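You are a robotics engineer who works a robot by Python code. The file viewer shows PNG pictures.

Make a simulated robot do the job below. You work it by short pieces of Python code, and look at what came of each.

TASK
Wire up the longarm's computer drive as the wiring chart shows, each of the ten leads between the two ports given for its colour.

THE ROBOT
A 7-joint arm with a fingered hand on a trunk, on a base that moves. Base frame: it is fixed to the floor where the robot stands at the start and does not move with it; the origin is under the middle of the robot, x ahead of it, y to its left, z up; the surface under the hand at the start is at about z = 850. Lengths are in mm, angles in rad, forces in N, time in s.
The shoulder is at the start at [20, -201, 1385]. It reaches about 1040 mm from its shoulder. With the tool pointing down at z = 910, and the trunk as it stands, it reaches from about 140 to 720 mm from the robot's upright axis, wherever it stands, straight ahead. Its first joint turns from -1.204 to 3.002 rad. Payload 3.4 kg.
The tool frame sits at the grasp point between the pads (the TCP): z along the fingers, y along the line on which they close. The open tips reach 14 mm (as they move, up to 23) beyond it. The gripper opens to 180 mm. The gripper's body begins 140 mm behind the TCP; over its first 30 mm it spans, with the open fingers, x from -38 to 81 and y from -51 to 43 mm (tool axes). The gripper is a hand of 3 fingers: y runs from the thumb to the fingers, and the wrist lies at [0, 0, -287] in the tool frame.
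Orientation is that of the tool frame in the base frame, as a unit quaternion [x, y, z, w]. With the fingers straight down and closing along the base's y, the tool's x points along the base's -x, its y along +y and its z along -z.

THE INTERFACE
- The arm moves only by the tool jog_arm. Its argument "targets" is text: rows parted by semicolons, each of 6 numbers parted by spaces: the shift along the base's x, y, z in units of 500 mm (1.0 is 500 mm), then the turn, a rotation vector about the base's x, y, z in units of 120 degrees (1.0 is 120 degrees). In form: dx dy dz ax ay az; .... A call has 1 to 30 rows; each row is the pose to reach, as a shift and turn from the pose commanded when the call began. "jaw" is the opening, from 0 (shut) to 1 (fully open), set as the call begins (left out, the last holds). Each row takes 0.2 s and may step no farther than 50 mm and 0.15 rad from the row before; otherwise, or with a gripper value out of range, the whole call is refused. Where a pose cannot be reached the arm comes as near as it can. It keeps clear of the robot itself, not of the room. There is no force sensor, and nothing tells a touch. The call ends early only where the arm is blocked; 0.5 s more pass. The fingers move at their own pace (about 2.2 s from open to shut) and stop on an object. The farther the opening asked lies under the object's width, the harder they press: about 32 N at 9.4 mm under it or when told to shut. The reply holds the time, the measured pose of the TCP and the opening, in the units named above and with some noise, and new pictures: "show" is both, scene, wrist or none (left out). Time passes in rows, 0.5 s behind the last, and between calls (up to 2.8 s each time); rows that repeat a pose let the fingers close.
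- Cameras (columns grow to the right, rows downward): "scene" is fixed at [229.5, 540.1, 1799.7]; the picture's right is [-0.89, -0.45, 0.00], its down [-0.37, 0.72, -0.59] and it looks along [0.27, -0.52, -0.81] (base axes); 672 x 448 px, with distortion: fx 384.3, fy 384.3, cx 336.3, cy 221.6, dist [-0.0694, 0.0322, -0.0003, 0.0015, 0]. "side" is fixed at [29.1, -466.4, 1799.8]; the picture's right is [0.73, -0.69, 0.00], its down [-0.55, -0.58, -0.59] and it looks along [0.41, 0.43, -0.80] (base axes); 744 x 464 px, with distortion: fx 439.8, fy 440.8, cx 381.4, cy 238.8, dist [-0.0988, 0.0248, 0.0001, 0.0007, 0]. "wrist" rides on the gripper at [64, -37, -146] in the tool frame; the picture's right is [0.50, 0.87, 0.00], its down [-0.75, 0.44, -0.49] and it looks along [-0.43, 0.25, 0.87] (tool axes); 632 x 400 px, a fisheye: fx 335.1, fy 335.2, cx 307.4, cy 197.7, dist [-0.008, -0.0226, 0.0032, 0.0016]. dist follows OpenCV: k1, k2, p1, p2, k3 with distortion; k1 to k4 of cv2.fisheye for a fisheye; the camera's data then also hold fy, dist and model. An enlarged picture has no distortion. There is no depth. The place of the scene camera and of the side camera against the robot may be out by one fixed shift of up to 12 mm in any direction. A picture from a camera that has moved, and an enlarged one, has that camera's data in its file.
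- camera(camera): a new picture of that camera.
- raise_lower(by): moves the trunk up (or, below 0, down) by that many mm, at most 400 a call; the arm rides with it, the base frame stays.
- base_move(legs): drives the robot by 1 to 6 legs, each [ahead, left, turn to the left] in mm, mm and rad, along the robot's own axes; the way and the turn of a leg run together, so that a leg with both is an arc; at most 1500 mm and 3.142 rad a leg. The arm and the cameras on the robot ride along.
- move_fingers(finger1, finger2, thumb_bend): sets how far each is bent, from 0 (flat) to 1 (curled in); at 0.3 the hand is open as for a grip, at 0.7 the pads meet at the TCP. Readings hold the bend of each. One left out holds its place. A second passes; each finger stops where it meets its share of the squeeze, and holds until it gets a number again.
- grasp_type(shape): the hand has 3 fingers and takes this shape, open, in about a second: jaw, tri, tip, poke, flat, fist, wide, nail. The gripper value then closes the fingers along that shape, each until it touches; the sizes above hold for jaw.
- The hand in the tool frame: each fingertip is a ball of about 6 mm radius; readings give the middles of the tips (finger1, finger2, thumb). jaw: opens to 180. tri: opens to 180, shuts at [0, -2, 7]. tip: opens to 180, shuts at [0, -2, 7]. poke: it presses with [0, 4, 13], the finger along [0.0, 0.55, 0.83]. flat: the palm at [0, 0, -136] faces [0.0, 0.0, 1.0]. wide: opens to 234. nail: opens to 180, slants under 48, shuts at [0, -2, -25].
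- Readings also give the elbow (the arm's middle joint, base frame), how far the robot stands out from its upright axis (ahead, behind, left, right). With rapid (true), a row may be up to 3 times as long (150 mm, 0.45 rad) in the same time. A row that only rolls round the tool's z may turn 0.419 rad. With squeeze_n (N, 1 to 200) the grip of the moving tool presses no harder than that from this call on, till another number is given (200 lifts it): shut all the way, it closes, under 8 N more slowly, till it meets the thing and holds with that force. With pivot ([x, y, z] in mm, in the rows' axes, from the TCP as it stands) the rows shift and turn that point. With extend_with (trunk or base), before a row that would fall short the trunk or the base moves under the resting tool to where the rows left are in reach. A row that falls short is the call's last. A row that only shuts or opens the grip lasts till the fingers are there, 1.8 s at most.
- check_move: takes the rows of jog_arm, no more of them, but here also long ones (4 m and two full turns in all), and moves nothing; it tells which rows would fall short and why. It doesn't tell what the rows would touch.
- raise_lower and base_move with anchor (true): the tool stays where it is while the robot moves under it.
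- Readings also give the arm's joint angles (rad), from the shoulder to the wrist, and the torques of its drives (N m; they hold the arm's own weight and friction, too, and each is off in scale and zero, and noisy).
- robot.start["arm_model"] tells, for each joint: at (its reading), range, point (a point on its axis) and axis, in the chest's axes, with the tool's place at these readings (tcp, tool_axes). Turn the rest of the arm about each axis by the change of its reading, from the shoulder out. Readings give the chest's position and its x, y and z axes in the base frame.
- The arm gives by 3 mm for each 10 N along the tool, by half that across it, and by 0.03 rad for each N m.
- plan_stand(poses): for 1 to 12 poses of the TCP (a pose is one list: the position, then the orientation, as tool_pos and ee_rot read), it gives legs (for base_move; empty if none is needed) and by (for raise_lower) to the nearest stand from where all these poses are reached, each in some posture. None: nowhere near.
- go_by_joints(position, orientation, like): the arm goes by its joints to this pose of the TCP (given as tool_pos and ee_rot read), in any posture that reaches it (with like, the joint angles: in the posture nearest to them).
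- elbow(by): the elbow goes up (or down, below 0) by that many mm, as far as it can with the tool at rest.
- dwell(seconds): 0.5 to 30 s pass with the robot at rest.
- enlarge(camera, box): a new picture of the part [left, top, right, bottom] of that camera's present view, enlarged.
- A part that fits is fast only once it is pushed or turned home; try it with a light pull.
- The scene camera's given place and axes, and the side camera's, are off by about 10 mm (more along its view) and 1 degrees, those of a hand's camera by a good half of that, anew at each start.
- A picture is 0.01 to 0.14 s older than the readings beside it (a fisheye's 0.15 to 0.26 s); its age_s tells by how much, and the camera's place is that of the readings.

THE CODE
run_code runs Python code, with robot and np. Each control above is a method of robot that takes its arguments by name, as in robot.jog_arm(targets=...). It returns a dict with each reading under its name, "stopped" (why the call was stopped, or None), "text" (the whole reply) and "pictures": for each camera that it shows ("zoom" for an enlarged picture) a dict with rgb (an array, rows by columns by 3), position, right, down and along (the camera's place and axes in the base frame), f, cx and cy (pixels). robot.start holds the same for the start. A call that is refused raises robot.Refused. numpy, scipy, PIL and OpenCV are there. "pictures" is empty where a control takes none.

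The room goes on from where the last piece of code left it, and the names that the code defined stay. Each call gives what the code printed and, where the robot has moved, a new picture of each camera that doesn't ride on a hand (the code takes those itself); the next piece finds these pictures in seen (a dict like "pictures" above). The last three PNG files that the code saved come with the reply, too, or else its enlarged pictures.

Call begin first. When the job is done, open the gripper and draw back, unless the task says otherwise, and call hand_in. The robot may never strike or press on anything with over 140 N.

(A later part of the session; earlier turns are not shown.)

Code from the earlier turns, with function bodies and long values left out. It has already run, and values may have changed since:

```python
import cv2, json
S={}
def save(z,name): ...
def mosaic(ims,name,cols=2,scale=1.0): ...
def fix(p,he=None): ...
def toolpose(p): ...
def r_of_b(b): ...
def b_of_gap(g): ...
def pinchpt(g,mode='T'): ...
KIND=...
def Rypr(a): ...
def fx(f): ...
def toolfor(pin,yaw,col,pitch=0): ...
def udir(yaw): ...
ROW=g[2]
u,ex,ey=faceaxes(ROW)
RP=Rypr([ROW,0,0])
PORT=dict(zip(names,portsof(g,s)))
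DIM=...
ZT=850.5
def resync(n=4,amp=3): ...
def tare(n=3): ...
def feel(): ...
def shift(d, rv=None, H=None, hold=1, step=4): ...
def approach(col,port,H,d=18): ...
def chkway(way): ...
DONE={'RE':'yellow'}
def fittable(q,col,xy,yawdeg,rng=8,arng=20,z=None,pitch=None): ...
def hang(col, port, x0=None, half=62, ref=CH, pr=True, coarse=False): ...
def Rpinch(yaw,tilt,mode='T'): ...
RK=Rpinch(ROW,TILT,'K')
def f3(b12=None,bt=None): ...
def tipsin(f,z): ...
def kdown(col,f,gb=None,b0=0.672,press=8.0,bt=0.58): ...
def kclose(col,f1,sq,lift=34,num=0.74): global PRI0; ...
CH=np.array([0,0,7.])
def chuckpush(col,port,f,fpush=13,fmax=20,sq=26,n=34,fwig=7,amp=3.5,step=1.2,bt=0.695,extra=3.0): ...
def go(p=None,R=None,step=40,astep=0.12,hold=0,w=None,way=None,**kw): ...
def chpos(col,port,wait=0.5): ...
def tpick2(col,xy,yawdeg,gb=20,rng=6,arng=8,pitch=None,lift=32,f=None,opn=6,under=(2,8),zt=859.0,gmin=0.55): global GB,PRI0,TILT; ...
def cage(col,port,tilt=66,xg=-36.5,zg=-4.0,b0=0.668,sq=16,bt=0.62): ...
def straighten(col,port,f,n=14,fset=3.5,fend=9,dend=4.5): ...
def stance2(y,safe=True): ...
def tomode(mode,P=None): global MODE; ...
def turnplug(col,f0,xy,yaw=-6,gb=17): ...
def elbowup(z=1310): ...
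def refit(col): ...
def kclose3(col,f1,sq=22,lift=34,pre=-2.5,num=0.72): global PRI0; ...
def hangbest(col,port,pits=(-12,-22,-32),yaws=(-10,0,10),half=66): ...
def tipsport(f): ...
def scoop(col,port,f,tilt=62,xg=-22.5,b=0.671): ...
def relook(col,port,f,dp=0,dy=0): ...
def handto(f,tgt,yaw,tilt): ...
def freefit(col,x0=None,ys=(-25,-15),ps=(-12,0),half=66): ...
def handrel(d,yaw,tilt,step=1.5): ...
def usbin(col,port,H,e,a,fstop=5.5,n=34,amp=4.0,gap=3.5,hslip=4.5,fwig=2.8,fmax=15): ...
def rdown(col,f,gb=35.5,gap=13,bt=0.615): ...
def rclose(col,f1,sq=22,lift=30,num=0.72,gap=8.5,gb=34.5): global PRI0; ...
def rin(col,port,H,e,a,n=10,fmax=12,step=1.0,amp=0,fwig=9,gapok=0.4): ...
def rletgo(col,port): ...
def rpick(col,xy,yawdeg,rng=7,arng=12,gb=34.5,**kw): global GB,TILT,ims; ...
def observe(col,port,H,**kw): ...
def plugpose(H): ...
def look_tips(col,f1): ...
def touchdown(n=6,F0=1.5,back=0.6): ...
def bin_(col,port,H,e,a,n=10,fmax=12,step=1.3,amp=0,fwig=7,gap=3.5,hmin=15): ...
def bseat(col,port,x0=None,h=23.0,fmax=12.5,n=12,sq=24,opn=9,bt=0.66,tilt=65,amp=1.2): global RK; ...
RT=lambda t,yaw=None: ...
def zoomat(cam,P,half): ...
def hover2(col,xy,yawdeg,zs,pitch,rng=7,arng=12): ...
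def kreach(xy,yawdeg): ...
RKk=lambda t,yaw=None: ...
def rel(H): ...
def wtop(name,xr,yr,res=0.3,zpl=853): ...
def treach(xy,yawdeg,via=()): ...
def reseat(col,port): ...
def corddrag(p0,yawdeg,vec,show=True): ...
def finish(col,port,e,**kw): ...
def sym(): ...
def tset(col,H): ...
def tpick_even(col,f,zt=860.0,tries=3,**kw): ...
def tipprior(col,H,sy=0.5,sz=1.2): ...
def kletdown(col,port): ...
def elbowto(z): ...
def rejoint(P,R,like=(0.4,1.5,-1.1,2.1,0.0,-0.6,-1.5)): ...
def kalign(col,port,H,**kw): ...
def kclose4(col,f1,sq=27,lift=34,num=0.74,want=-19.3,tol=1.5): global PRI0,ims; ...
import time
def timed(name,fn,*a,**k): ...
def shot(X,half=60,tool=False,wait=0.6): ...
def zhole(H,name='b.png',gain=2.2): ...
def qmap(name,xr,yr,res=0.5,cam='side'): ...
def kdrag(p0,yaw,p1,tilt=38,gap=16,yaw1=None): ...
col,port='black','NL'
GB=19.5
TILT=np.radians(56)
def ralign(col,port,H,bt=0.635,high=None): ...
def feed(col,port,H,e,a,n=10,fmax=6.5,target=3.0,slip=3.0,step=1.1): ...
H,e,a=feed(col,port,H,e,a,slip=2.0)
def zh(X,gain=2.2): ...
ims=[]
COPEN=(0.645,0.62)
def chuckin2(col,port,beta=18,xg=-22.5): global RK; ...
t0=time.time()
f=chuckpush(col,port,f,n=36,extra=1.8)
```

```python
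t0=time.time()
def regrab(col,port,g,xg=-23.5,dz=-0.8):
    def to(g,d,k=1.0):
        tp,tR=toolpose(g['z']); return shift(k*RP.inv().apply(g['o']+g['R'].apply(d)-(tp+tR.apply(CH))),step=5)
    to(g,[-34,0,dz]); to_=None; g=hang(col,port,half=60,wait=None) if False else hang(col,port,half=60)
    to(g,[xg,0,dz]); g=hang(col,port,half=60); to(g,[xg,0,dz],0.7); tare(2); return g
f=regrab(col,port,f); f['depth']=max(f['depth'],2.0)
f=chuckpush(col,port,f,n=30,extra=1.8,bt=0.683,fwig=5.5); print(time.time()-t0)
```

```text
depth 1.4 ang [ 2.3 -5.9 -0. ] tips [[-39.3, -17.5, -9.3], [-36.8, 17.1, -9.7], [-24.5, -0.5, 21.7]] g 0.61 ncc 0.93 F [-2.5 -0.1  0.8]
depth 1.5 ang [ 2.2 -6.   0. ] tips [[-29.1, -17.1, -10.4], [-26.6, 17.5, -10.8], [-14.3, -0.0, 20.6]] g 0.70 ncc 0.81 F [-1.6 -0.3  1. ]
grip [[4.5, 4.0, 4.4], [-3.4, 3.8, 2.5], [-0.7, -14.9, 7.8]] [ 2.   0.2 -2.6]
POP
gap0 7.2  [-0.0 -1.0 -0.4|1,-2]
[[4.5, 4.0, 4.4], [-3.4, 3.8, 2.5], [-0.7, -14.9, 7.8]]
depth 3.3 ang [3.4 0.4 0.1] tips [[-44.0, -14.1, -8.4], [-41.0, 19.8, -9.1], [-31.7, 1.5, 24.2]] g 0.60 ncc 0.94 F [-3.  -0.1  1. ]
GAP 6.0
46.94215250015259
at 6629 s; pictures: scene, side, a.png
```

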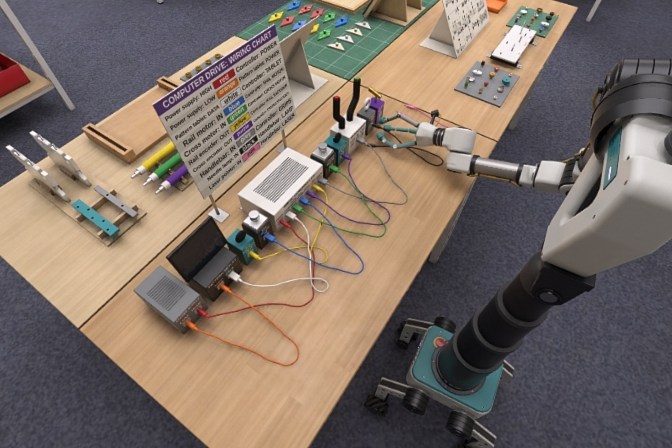

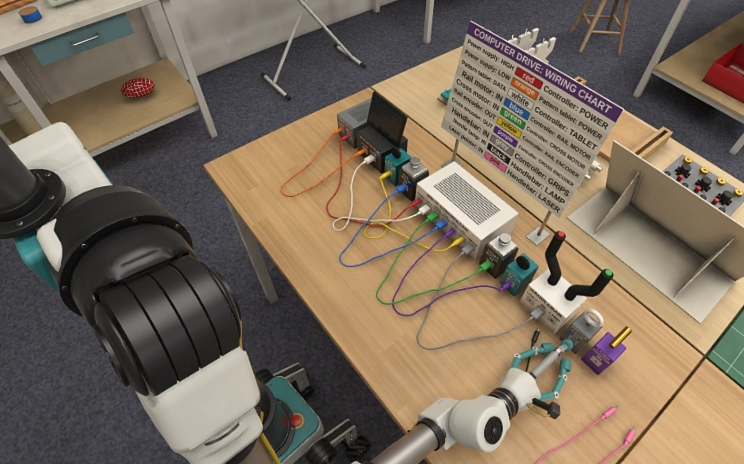

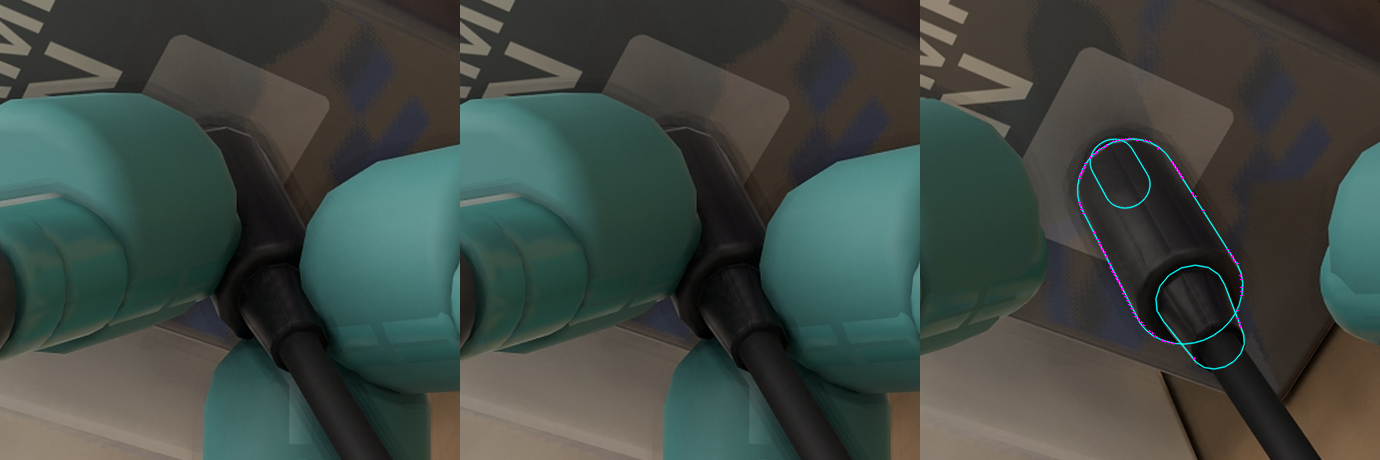

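```python
t0=time.time()
f=regrab(col,port,f,xg=-20.0,dz=0.2); f['depth']=max(f['depth'],3.0)
f=chuckpush(col,port,f,n=30,extra=1.8,bt=0.692,fwig=5.5); print(time.time()-t0)
```

```text
depth 3.3 ang [3.1 0.6 0.2] tips [[-38.4, -16.4, -8.5], [-35.5, 17.5, -9.3], [-26.2, -0.6, 24.1]] g 0.52 ncc 0.90 F [-2.6  0.   0.8]
depth 3.5 ang [3.  0.4 0.1] tips [[-23.8, -17.0, -9.3], [-21.0, 16.9, -10.1], [-11.5, -1.4, 23.2]] g 0.69 ncc 0.83 F [-0.1 -0.3  0.5]
grip [[8.3, 5.9, 5.1], [-7.6, 4.7, 5.3], [0.0, -9.9, 7.9]] [-1.1 -0.1 -2.1]
gap0 5.8  [1.2 -0.5 1.2|-0,-2] [0.7 -0.6 0.3|2,-4] [0.8 -0.5 0.2|2,-3] [1.2 -0.8 0.0|4,-3] [2.0 -0.5 -0.7|6,-4] [2.6 -2.2 -0.2|5,-2] [3.1 0.0 -0.8|8,-4] [4.3 1.7 -1.3|11,-5] [3.4 -1.0 1.0|10,-3] [5.6 0.4 -1.8|13,-5] [8.3 -0.8 -1.0|8,-2] [10.5 2.0 -1.4|11,-4]
[[8.6, 6.8, 4.6], [-7.9, 7.5, 5.2], [0.5, -8.2, 7.0]]
depth 7.8 ang [ 0.4  1.9 -0.3] tips [[-34.6, -16.1, -4.6], [-33.5, 18.6, -5.3], [-24.2, 0.4, 29.1]] g 0.72 ncc 0.94 F [-0.1 -0.1  0. ]
GAP 1.5
120.43369650840759
at 6658 s; pictures: scene, side, a.png
```

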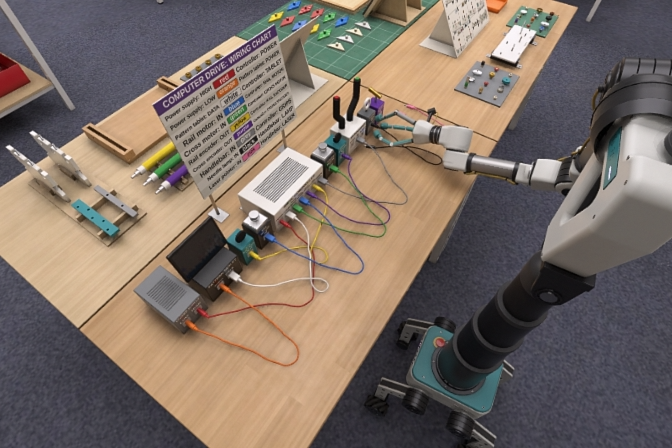

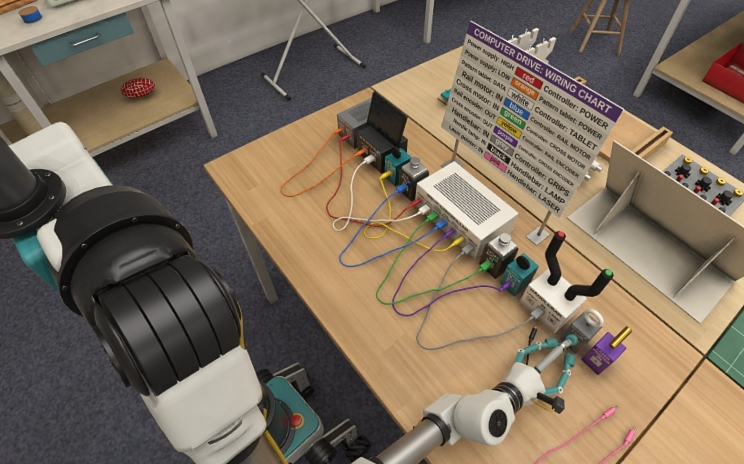

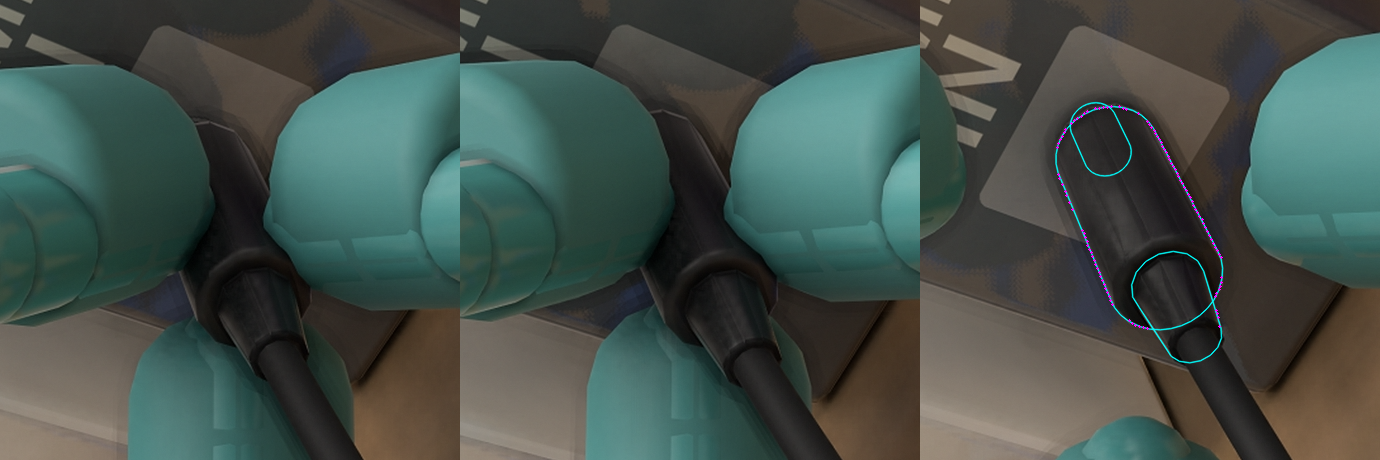

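```python
t0=time.time()
def topview(port,half=14,gain=2.0,tilt=30,h=48):
    R=RKk(tilt); cam=np.array([64,-37,-146.]); X=PORT[port]
    # put the camera right over the panel plane, a little in front
    P=X+RP.apply([-14,0,0])-R.apply(cam); P[2]=X[2]+h; d=RP.inv().apply(P-X); d[1]=0; d[0]=min(d[0],-42); P=X+RP.apply(d)
    return P,R
shift([-14,0,22],step=10); f3(0.62,0.645)
P,R=topview(port); t=chkway([(P,R)]); print(t); assert t.startswith('every')
go(P,R,step=15,astep=0.1,hold=1)
def zgap(port,half=20,gain=1.8):
    p,z=shot(PORT[port]-6*u,half,wait=0.5); tp=np.array(z['position']); r=RP.inv().apply(PORT[port]-tp); print(port,'ray',np.round(r/np.linalg.norm(r),2)); return np.clip(z['rgb']*gain,0,255).astype(np.uint8)[116:516,116:516]
im=zgap(port); p,z=shot([595,-425,856],60,wait=0); mosaic([cv2.resize(im,(632,632),interpolation=cv2.INTER_CUBIC),z['rgb']],'a.png'); print(S['last']['joint angles'],time.time()-t0)
```

```text
every row is in reach
NL ray [ 0.37  0.29 -0.88]
[0.222, 1.147, -0.6, 1.819, 0.717, -0.937, -2.416] 12.690099000930786
at 6662 s; pictures: scene, side, a.png
```

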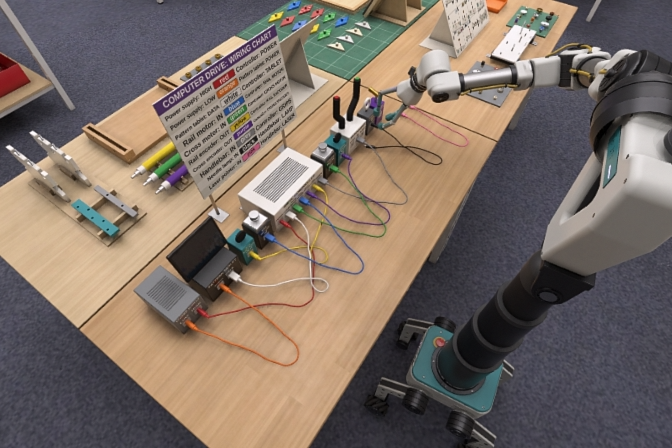

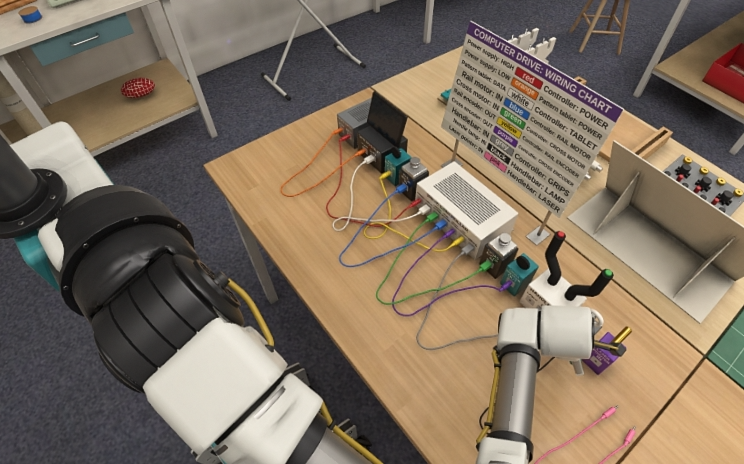

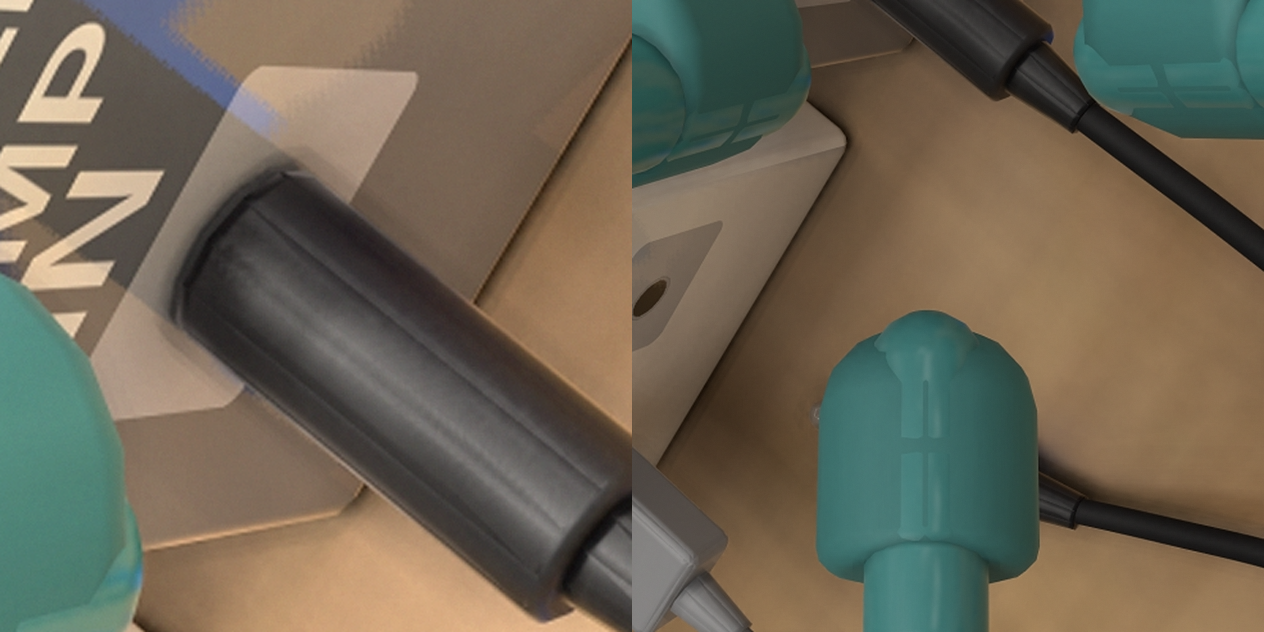

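```python
DONE['NL']='black flush'; t0=time.time()
go(np.array([500,-560,960.]),RKk(40,-6)); p=wtop('b.png',(380,660),(-540,-340),res=0.45)
qmap('a.png',(280,680),(-600,-320),0.6,'scene'); print(S['last']['joint angles'], time.time()-t0)
```

```text
[-0.389, 1.641, -0.513, 1.787, -0.082, -0.258, -1.36] 7.476827144622803
at 6664 s; pictures: scene, side, b.png, a.png
```

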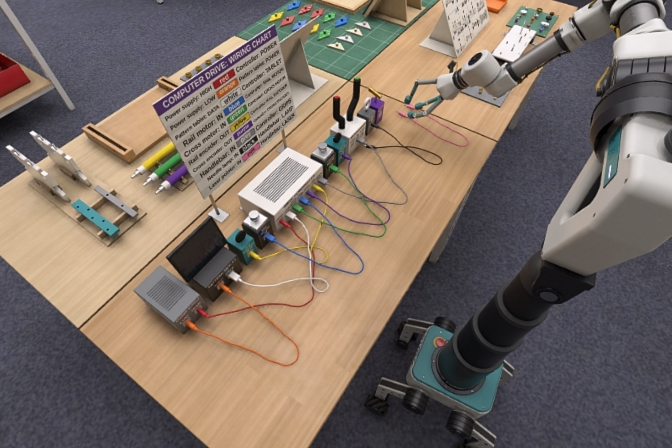

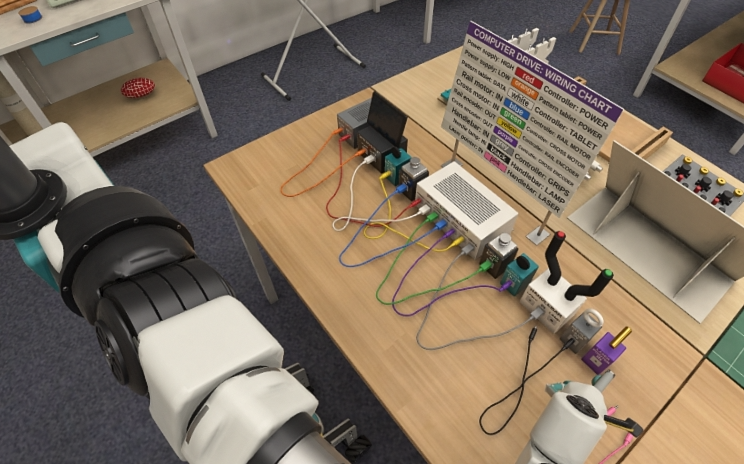

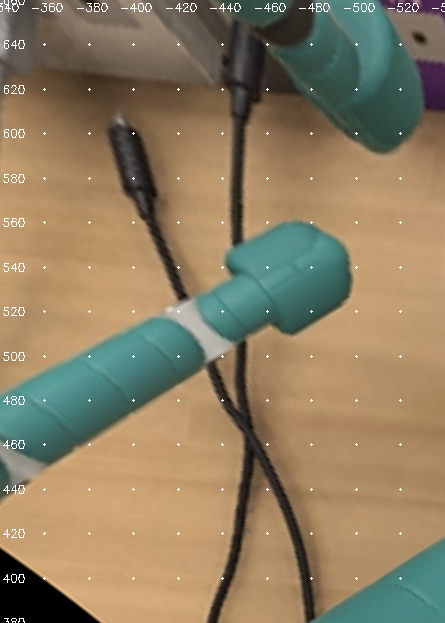

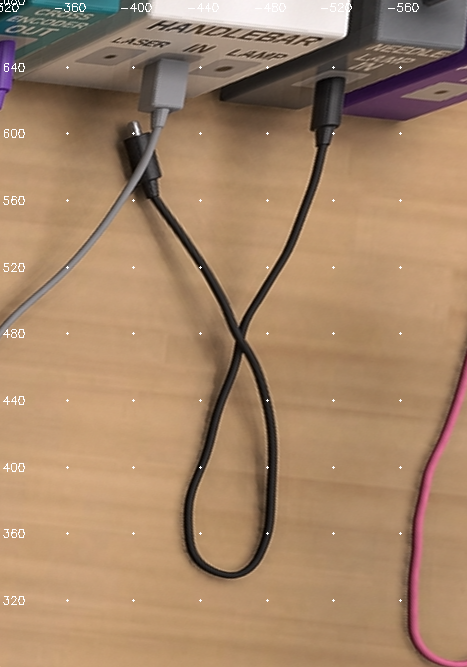

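```python
t0=time.time()
kdrag((402,-481),0,(366,-418),tilt=28,gap=14)
go(np.array([500,-560,960.]),RKk(40,-6))
qmap('a.png',(260,680),(-600,-280),0.6,'side'); print(S['last']['joint angles'], time.time()-t0)
```

```text
[-0.9  0.4 -3.7] [4.89 4.27]
[[7.3, 3.3, 7.0], [-6.7, 2.8, 6.6]]
[-0.682, 1.323, 0.077, 1.895, 0.524, -0.506, -2.243] 49.659757137298584
at 6681 s; pictures: scene, side, a.png
```

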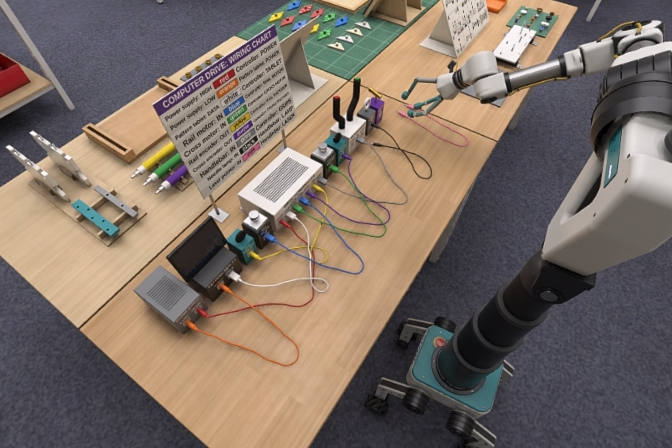

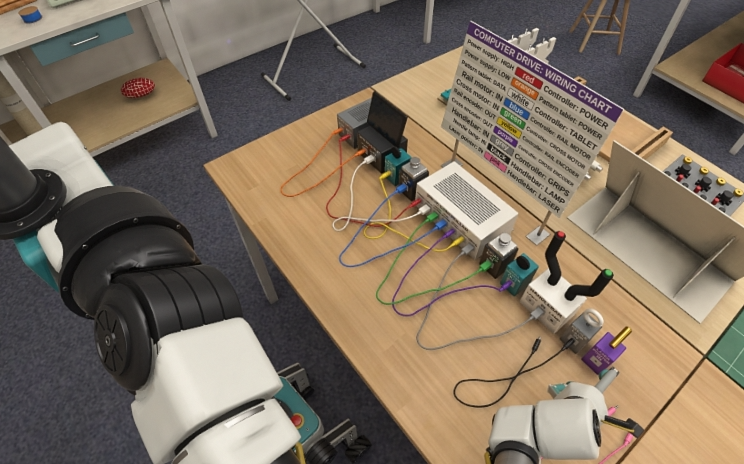

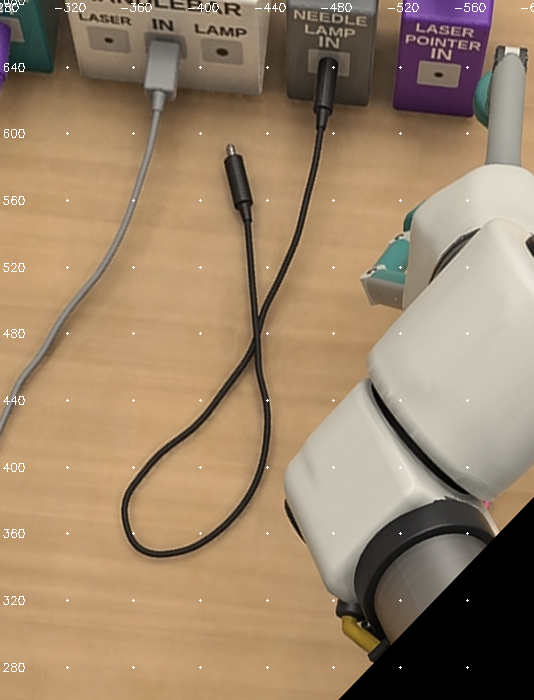

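```python
t0=time.time()
def rpick3(col,xy,yawdeg,gb=19.0,tilt=56,sq=16,bt=0.635,rng=6,arng=8,bh=0.62):
    global GB,TILT,ims
    GB=gb; TILT=np.radians(tilt); S['gw']=None; w=DIM[KIND[col]]['w']; yaw=np.radians(yawdeg); o=np.array([xy[0],xy[1],ZT+6]); P,R=toolfor(o-GB*udir(yaw),yaw,col)
    way=[(np.r_[S['p'][:2],max(S['p'][2],P[2]+75)],S['R']),(P+[0,0,75]-15*udir(yaw),R)]; t=chkway(way+[(P,R)]); assert t.startswith('every'),t
    go(way=way); f3(bh,0.61); go(P+[0,0,42]-10*udir(yaw),R,step=15,hold=1); resync(3)
    p,z=shot(o-12*udir(yaw),64); f=fittable(fix(z),col,xy,yawdeg,rng=rng,arng=arng); print('hover',fx(f)); ims=[f['im']]
    if f['good']<0.4: save(f['im'],'a.png'); raise Exception('poor fit')
    f1=kdown(col,f,b0=b_of_gap(w+5.5),press=5.0,bt=bt); ims.append(f1['im'])
    H=kclose(col,f1,sq,30); mosaic(ims,'a.png',cols=4,scale=0.6); print('sym',sym()); return H
col,port='black','LAMP'
H=rpick3(col,(582,-422),13); print(S['last']['joint angles'], time.time()-t0)
```

```text
hover [ 581.24 -422.87  856.45] ypr [13.56 -0.01  0.  ] good 0.48 rms 0.31
down [ 584.93 -421.66  856.45] ypr [6.6 0.  0. ] good 0.06 rms 0.51 [[-22.4, -16.9, 11.3], [-26.9, 11.2, 3.3]]  -8.2
closed [[1.7, 5.8, 1.7], [2.5, -6.2, 0.0]] [ 0.1  1.2 -1.8]
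held [12.99 -2.72 13.13] ypr [-14.41  -8.83   0.  ] good 0.09 rms 0.42 [ 0.6 11.1] balls [-1.1 -1.1  8.9] [[-0.3, 6.5, 2.2], [2.5, -6.2, 0.0]] [0.71, 0.74]
sym False
[-0.232, 1.026, -0.386, 1.686, 0.237, -0.141, -2.452] 85.9558002948761
at 6701 s; pictures: scene, side, a.png
```

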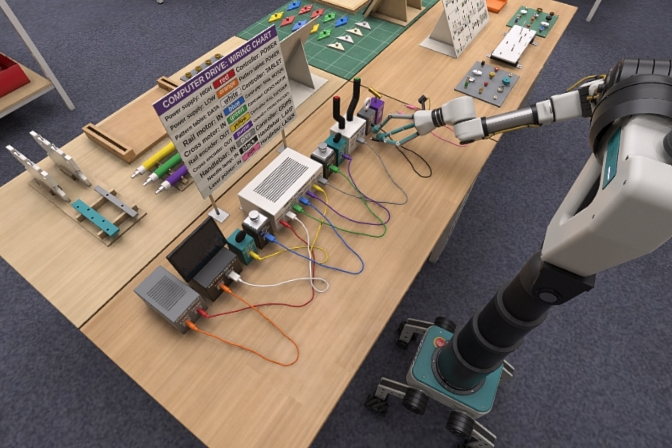

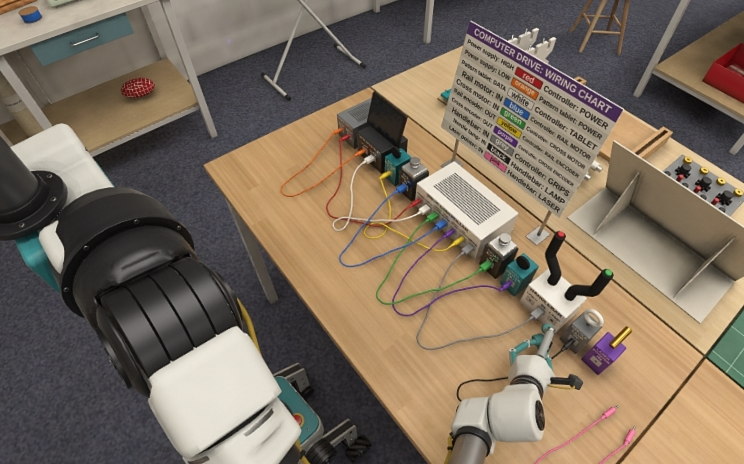

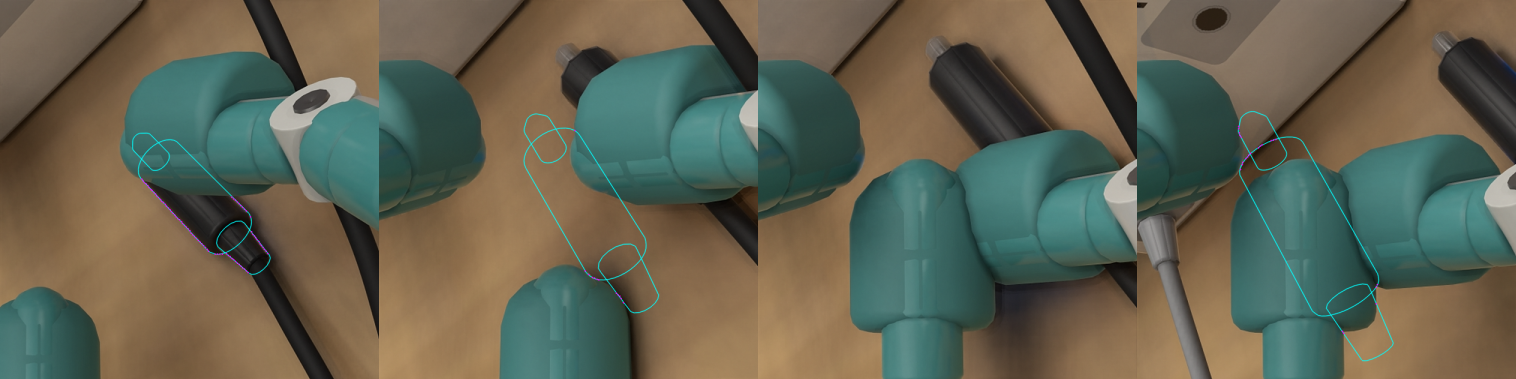

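```python
t0=time.time()
f3(0.62,0.6); go(S['p']+[-25,0,45],step=15); go(np.array([500,-570,960.]),RKk(40,-6))
mosaic([qmap(None,(320,660),(-560,-300),0.5,c) for c in ('side','scene')],'a.png'); print(time.time()-t0)
```

```text
13.815287590026855
at 6705 s; pictures: scene, side, a.png
```

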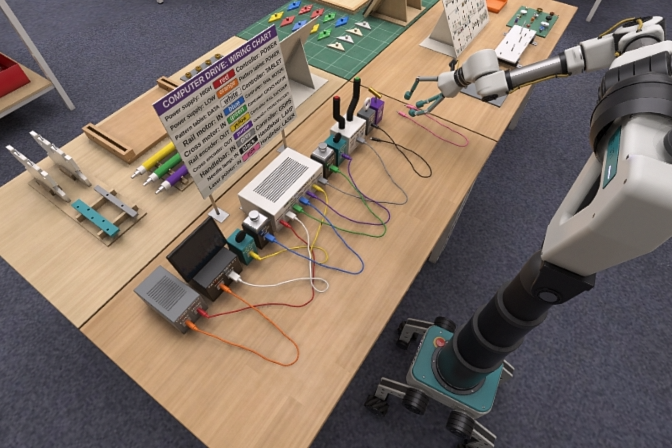

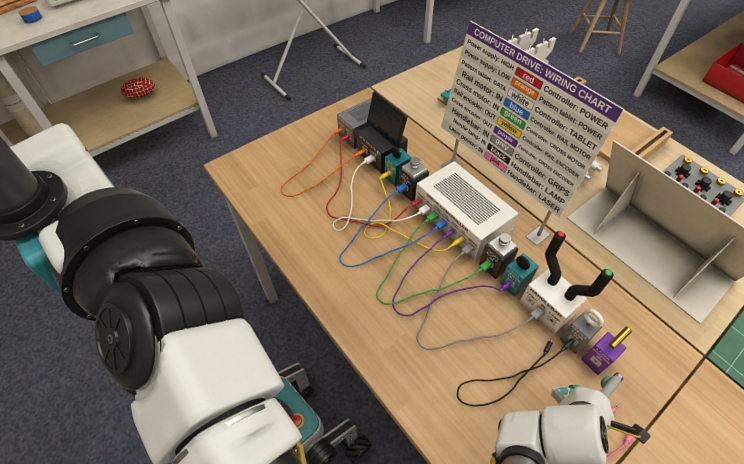

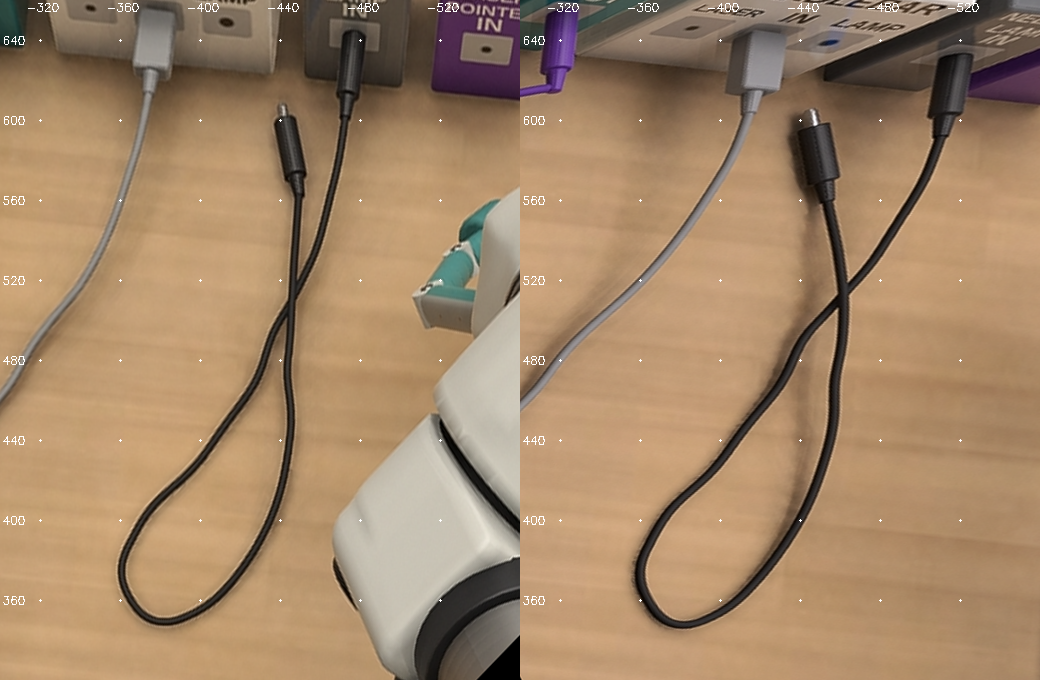

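```python
t0=time.time()
m=np.array([0,4.5,7.]); R=RKk(30,0); P=np.r_[455,-451,ZT+10.]-R.apply(m); R1=RKk(30,14); P1=np.r_[402,-424,ZT+14.]-R1.apply(m)
t=chkway([(P+[0,0,50],R),(P,R),(P1+[0,0,25],R1),(P1,R1)]); assert t.startswith('every'),t
go(P+[0,0,45],R); f3(b_of_gap(15),0.56); go(P,R,step=8,hold=1); go(hold=1,squeeze_n=8); r=f3(0.705); print(r['fingertips'][:2])
p,z=shot([470,-450,862],70,wait=0); ims=[z['rgb']]
go(P+[-15,5,22],R,step=8); go(P1+[0,0,18],R1,step=8,astep=0.05); go(P1,R1,step=8,hold=1); f3(b_of_gap(22)); go(P1+[0,0,55],step=15)
go(np.array([480,-570,960.]),RKk(40,-6))
mosaic([qmap(None,(300,660),(-560,-300),0.57,c) for c in ('side','scene')]+ims,'a.png',cols=3); print(time.time()-t0)
```

```text
[[5.1, 4.0, 6.7], [-6.1, 3.1, 7.1]]
51.65382480621338
at 6720 s; pictures: scene, side, a.png
```

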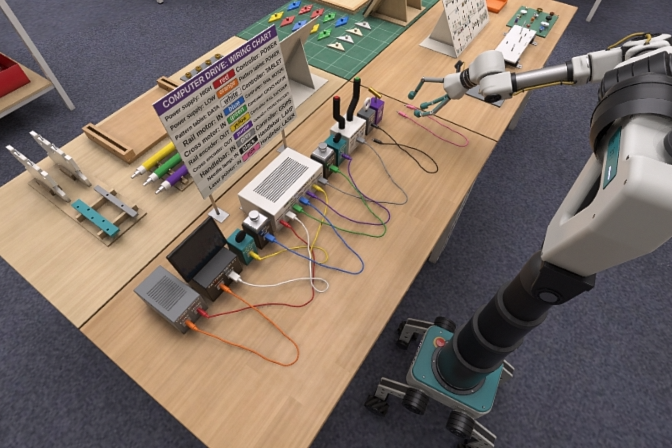

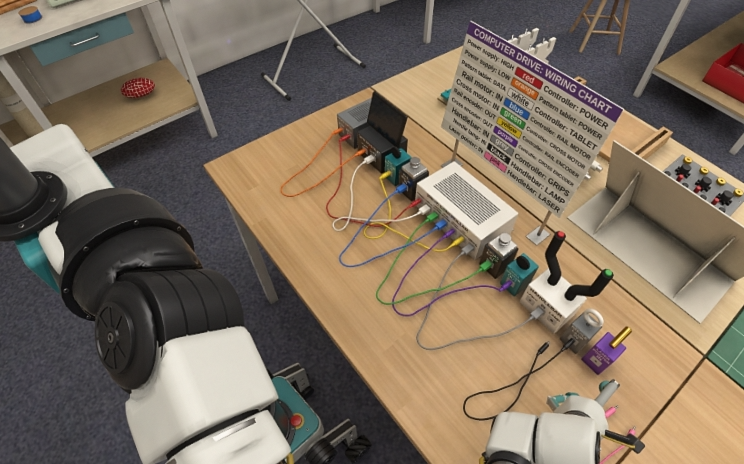

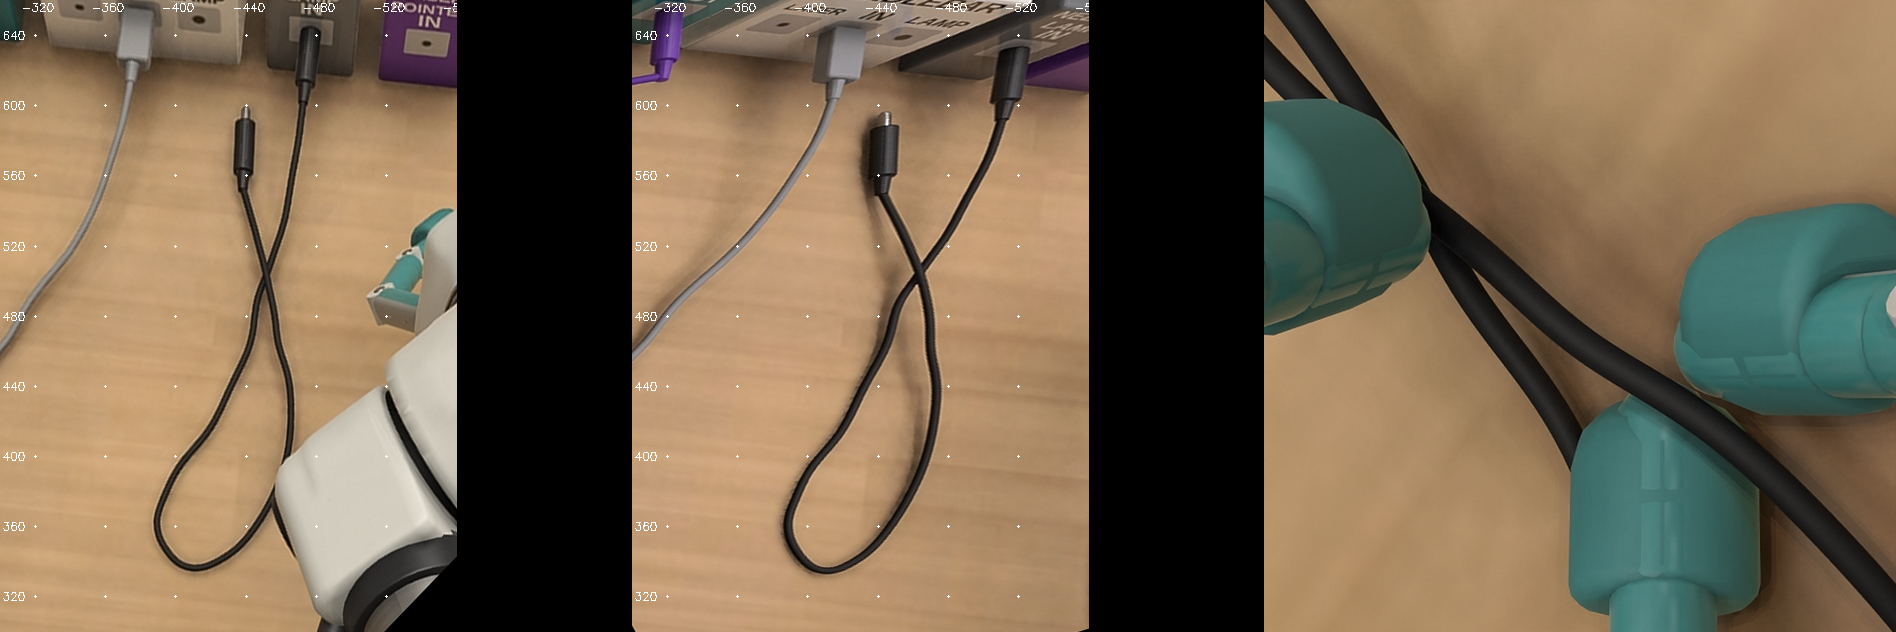

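```python
t0=time.time()
def rdown(col,xy,yawdeg,gb=19.0,tilt=52,gap=21,bt=0.635,rng=9):
    global GB,TILT,ims
    GB=gb; TILT=np.radians(tilt); S['gw']=None; yaw=np.radians(yawdeg); b0=b_of_gap(gap); m=pinchpt(2*(0.866*r_of_b(b0)-6))
    def pose(o,yaw,h):
        R=Rpinch(yaw,TILT,'K'); pin=np.r_[o[:2],ZT+6.8]-(gb+1.5)*udir(yaw); return pin-R.apply(m)+[0,0,h],R
    o=np.array([xy[0],xy[1],ZT+6]); P,R=pose(o,yaw,0); way=[(np.r_[S['p'][:2],max(S['p'][2],P[2]+75)],S['R']),(P+[0,0,75]-20*udir(yaw),R)]; t=chkway(way+[(P,R)]); assert t.startswith('every'),t
    go(way=way); f3(b0,bt); go(P+[0,0,40]-20*udir(yaw),R,step=15,hold=1); resync(2); tare(1); ims=[]
    for h,back in ((13,3),(5,0)):
        go(*pose(o-back*udir(yaw),yaw,h),step=7,hold=1)
        p,z=shot(o-12*udir(yaw),60,wait=0.5); f=fittable(fix(z),col,o[:2],np.degrees(yaw),rng=rng if h>8 else 4,arng=10 if h>8 else 5); ims.append(f['im']); print(h,fx(f),np.round(tipsin(f,z)[:2],1).tolist(),np.round(feel(),1))
        if f['good']<0.3: mosaic(ims,'a.png',cols=2); raise Exception('poor fit')
        o=f['o']; yaw=f['x'][3]
    go(*pose(o,yaw,0.5),step=4,hold=1); s=''
    for i in range(5):
        go(S['p']+[0,0,-1],hold=1); F=feel(); s+=' %.1f'%F[2]
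        if F[2]<-5: break
    print(s); return f
f1=rdown(col,(588,-442),0)
H=kclose(col,f1,16,30); mosaic(ims,'a.png',cols=4,scale=0.6); print('sym', sym(), time.time()-t0)
```

```text
13 [ 590.75 -437.36  856.45] ypr [-6.12 -0.02 -0.  ] good 0.73 rms 0.57 [[-23.4, -23.3, 14.6], [-28.9, 10.2, 13.6]] [ 2.4  0.3 -2.1]
5 [ 592.27 -435.4   856.45] ypr [-6.56  0.01  0.01] good 0.49 rms 0.51 [[-20.9, -18.1, 6.5], [-22.9, 15.8, 5.5]] [ 0.5  1.1 -1. ]
 -3.0 -3.7 -5.7
closed [[5.9, 0.1, 2.5], [-11.8, 5.5, 6.2]] [-0.1  1.2 -0.7]
held [18.88  2.18  4.09] ypr [4.61 1.12 0.  ] good 0.38 rms 0.50 [0.7 4.5] balls [0.9 3.  4.8] [[6.0, 0.9, 3.1], [-12.0, 4.3, 6.4]] [0.71, 0.67]
sym False 70.47896409034729
at 6738 s; pictures: scene, side, a.png
```

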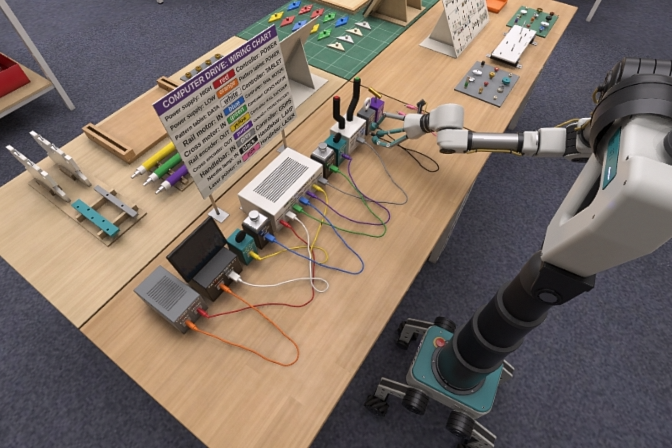

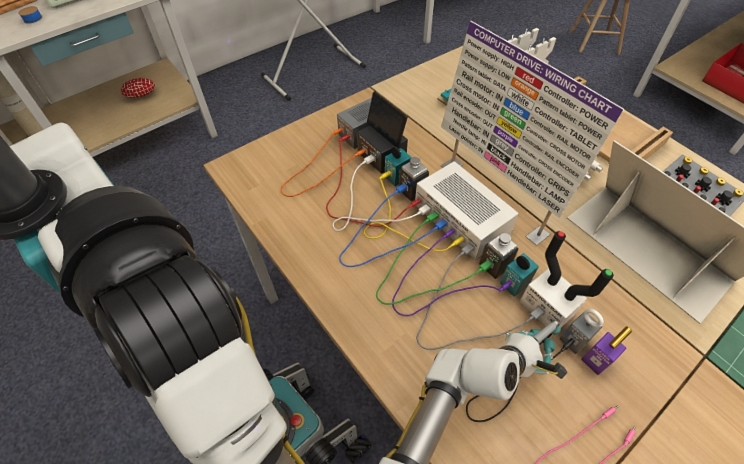

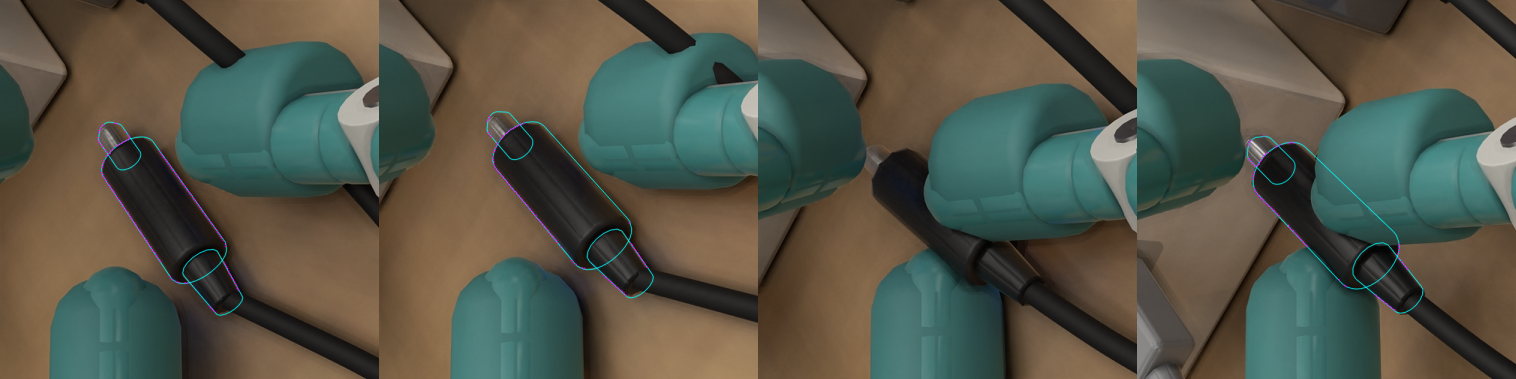

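```python
t0=time.time()
def ralign(col,port,H,high=None):
    P,R=approach(col,port,H,d=12); Rc=Rpinch(ROW,np.radians(72),'K')
    way=[] if high is None else [(np.r_[S['p'][:2]-[10,0],high],S['R']),(np.r_[P[:2]-30*u[:2],high],R)]
    way+=[(P-10*u+[0,0,2],R)]; t=chkway(way+[(P+18*u,R),(PORT[port]-60*u+[0,0,30],Rc),(PORT[port]-20*u,Rc)]); assert t.startswith('every'),t
    go(way=way,step=14,astep=0.07); go(P,R,step=6,hold=1); resync(2); tare(2); H=tipprior(col,H,0.4,0.8); H['pri']=(H['pri'][0],H['pri'][1]-0.5,0.4,0.8)
    H,e,a=observe(col,port,H,coarse=True)
    for s_ in (-5.5,-2.2):
        shift([s_-e[0],-e[1],-e[2]],np.radians([0,-a[1],-a[0]]) if max(abs(a[0]),abs(a[1]))>1.5 else None,H); H,e,a=observe(col,port,H,wait=0.5)
    print(S['last']['fingertips']); return H,e,a
H,e,a=ralign(col,port,H); save(H['im'],'c.png')
H,e,a=feed(col,port,H,e,a,slip=1.5,fmax=4.5,target=1.4); print(time.time()-t0)
```

```text
e [-6.69  1.27  1.87] ang [-1.7 -2.6  0.1] hand 20.8 [2.2 1.6] [ 2.8 -1.6] g 0.40 ncc 0.90 F [-0.1 -0.  -0. ]
e [-5.84  0.11 -0.38] ang [-0.4 -0.3 -0.1] hand 20.8 [2.2 1.5] [ 2.4 -1.8] g 0.39 ncc 0.88 F [ 1.8 -0.7 -0.9]
e [-2.2  -0.14  1.35] ang [-1.1 -2.1 -0.2] hand 20.8 [2.3 1.3] [ 1.7 -3.6] g 0.40 ncc 0.86 F [ 1.1 -0.6 -0.2]
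[[5.5, 2.6, 3.5], [-11.7, 4.0, 4.7], [0.1, -22.1, 6.8]]
 [-0.8 0.0 0.4 a-1,-1 h20.9 z1.2 F-0.2 ty3.3] [-0.4 0.0 -0.7 a-1,-1 h20.9 z1.3 F0.0 ty3.3] [-0.1 -0.1 -0.6 a-2,-0 h20.3 z1.2 F1.5 ty3.3] [0.1 -0.2 -0.3 a-1,0 h19.2 z1.1 F2.1 ty3.5]
tips in port [[-28.7, -7.3, 3.8], [-27.9, 10.2, 2.5], [-10.2, -2.5, 21.3]] ray [ 0.66  0.33 -0.68] [ 3.2 -1.3 -0.2]
74.29348683357239
at 6749 s; pictures: scene, side, c.png, a.png, b.png
```

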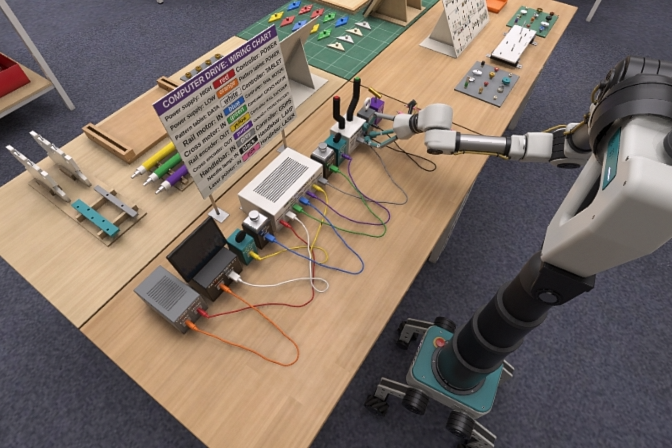

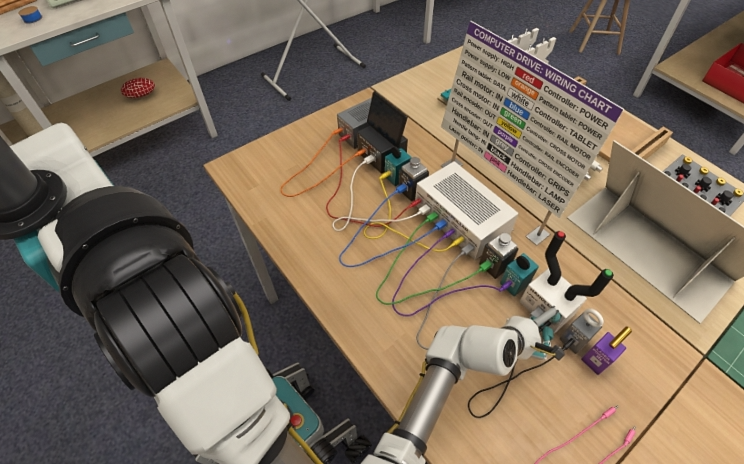

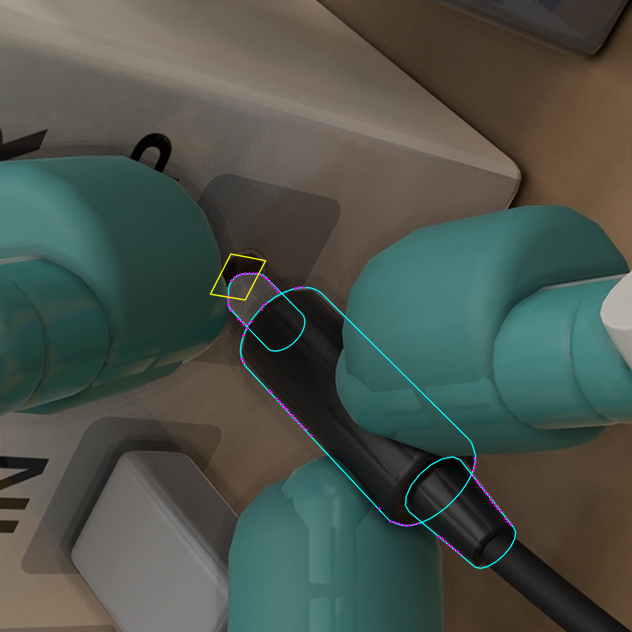

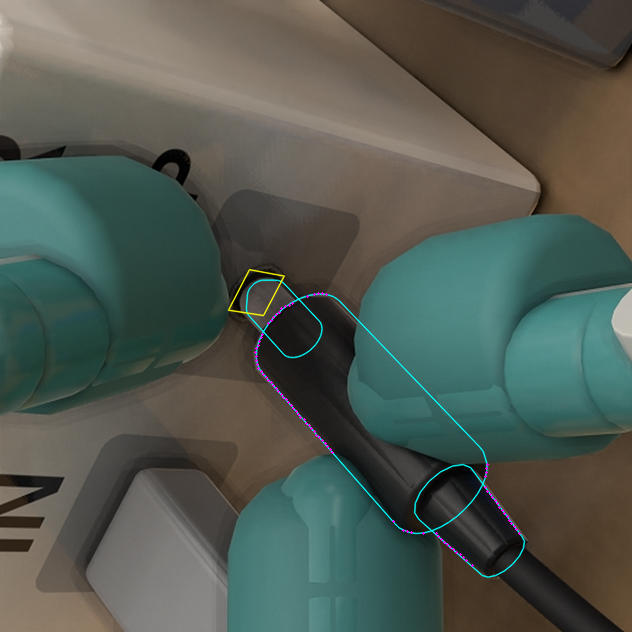

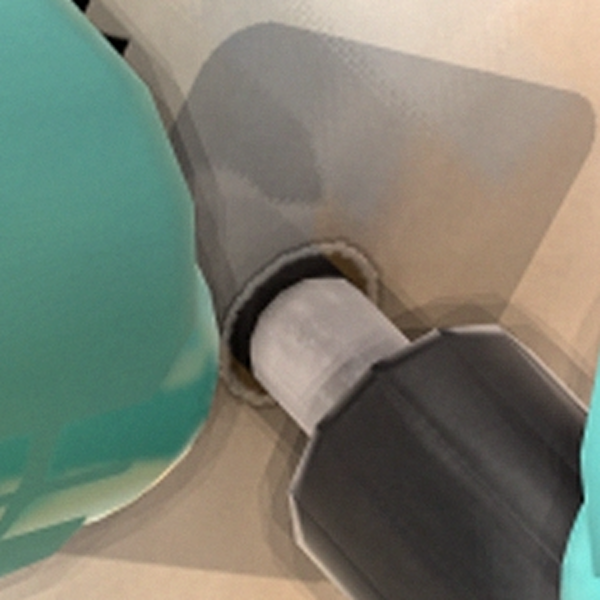

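```python
t0=time.time(); ims=[]
for d in [(0,-0.5,1.2),(0.3,-0.3,1.1),(0.7,0,0.3)]:
    shift(list(d)); ims.append(zh(H['X']))
mosaic(ims,'a.png',cols=3); print(time.time()-t0)
```

```text
[[-29.3, -7.5, 4.4], [-28.5, 10.0, 3.1], [-10.8, -2.7, 21.9]] [ 0.7 -0.8  0.1] [[5.8, 3.0, 3.9], [-11.7, 4.0, 4.7]]
[[-30.0, -7.9, 6.5], [-27.9, 9.0, 5.5], [-10.9, -4.0, 23.5]] [ 1.9 -1.1 -0. ] [[4.8, 3.0, 3.0], [-12.2, 2.9, 4.6]]
[[-30.3, -8.4, 5.0], [-27.8, 9.1, 6.0], [-10.8, -4.0, 23.9]] [ 2.7 -1.1  0. ] [[5.3, 4.8, 4.0], [-12.2, 2.9, 4.6]]
14.729531049728394
at 6752 s; pictures: scene, side, a.png
```

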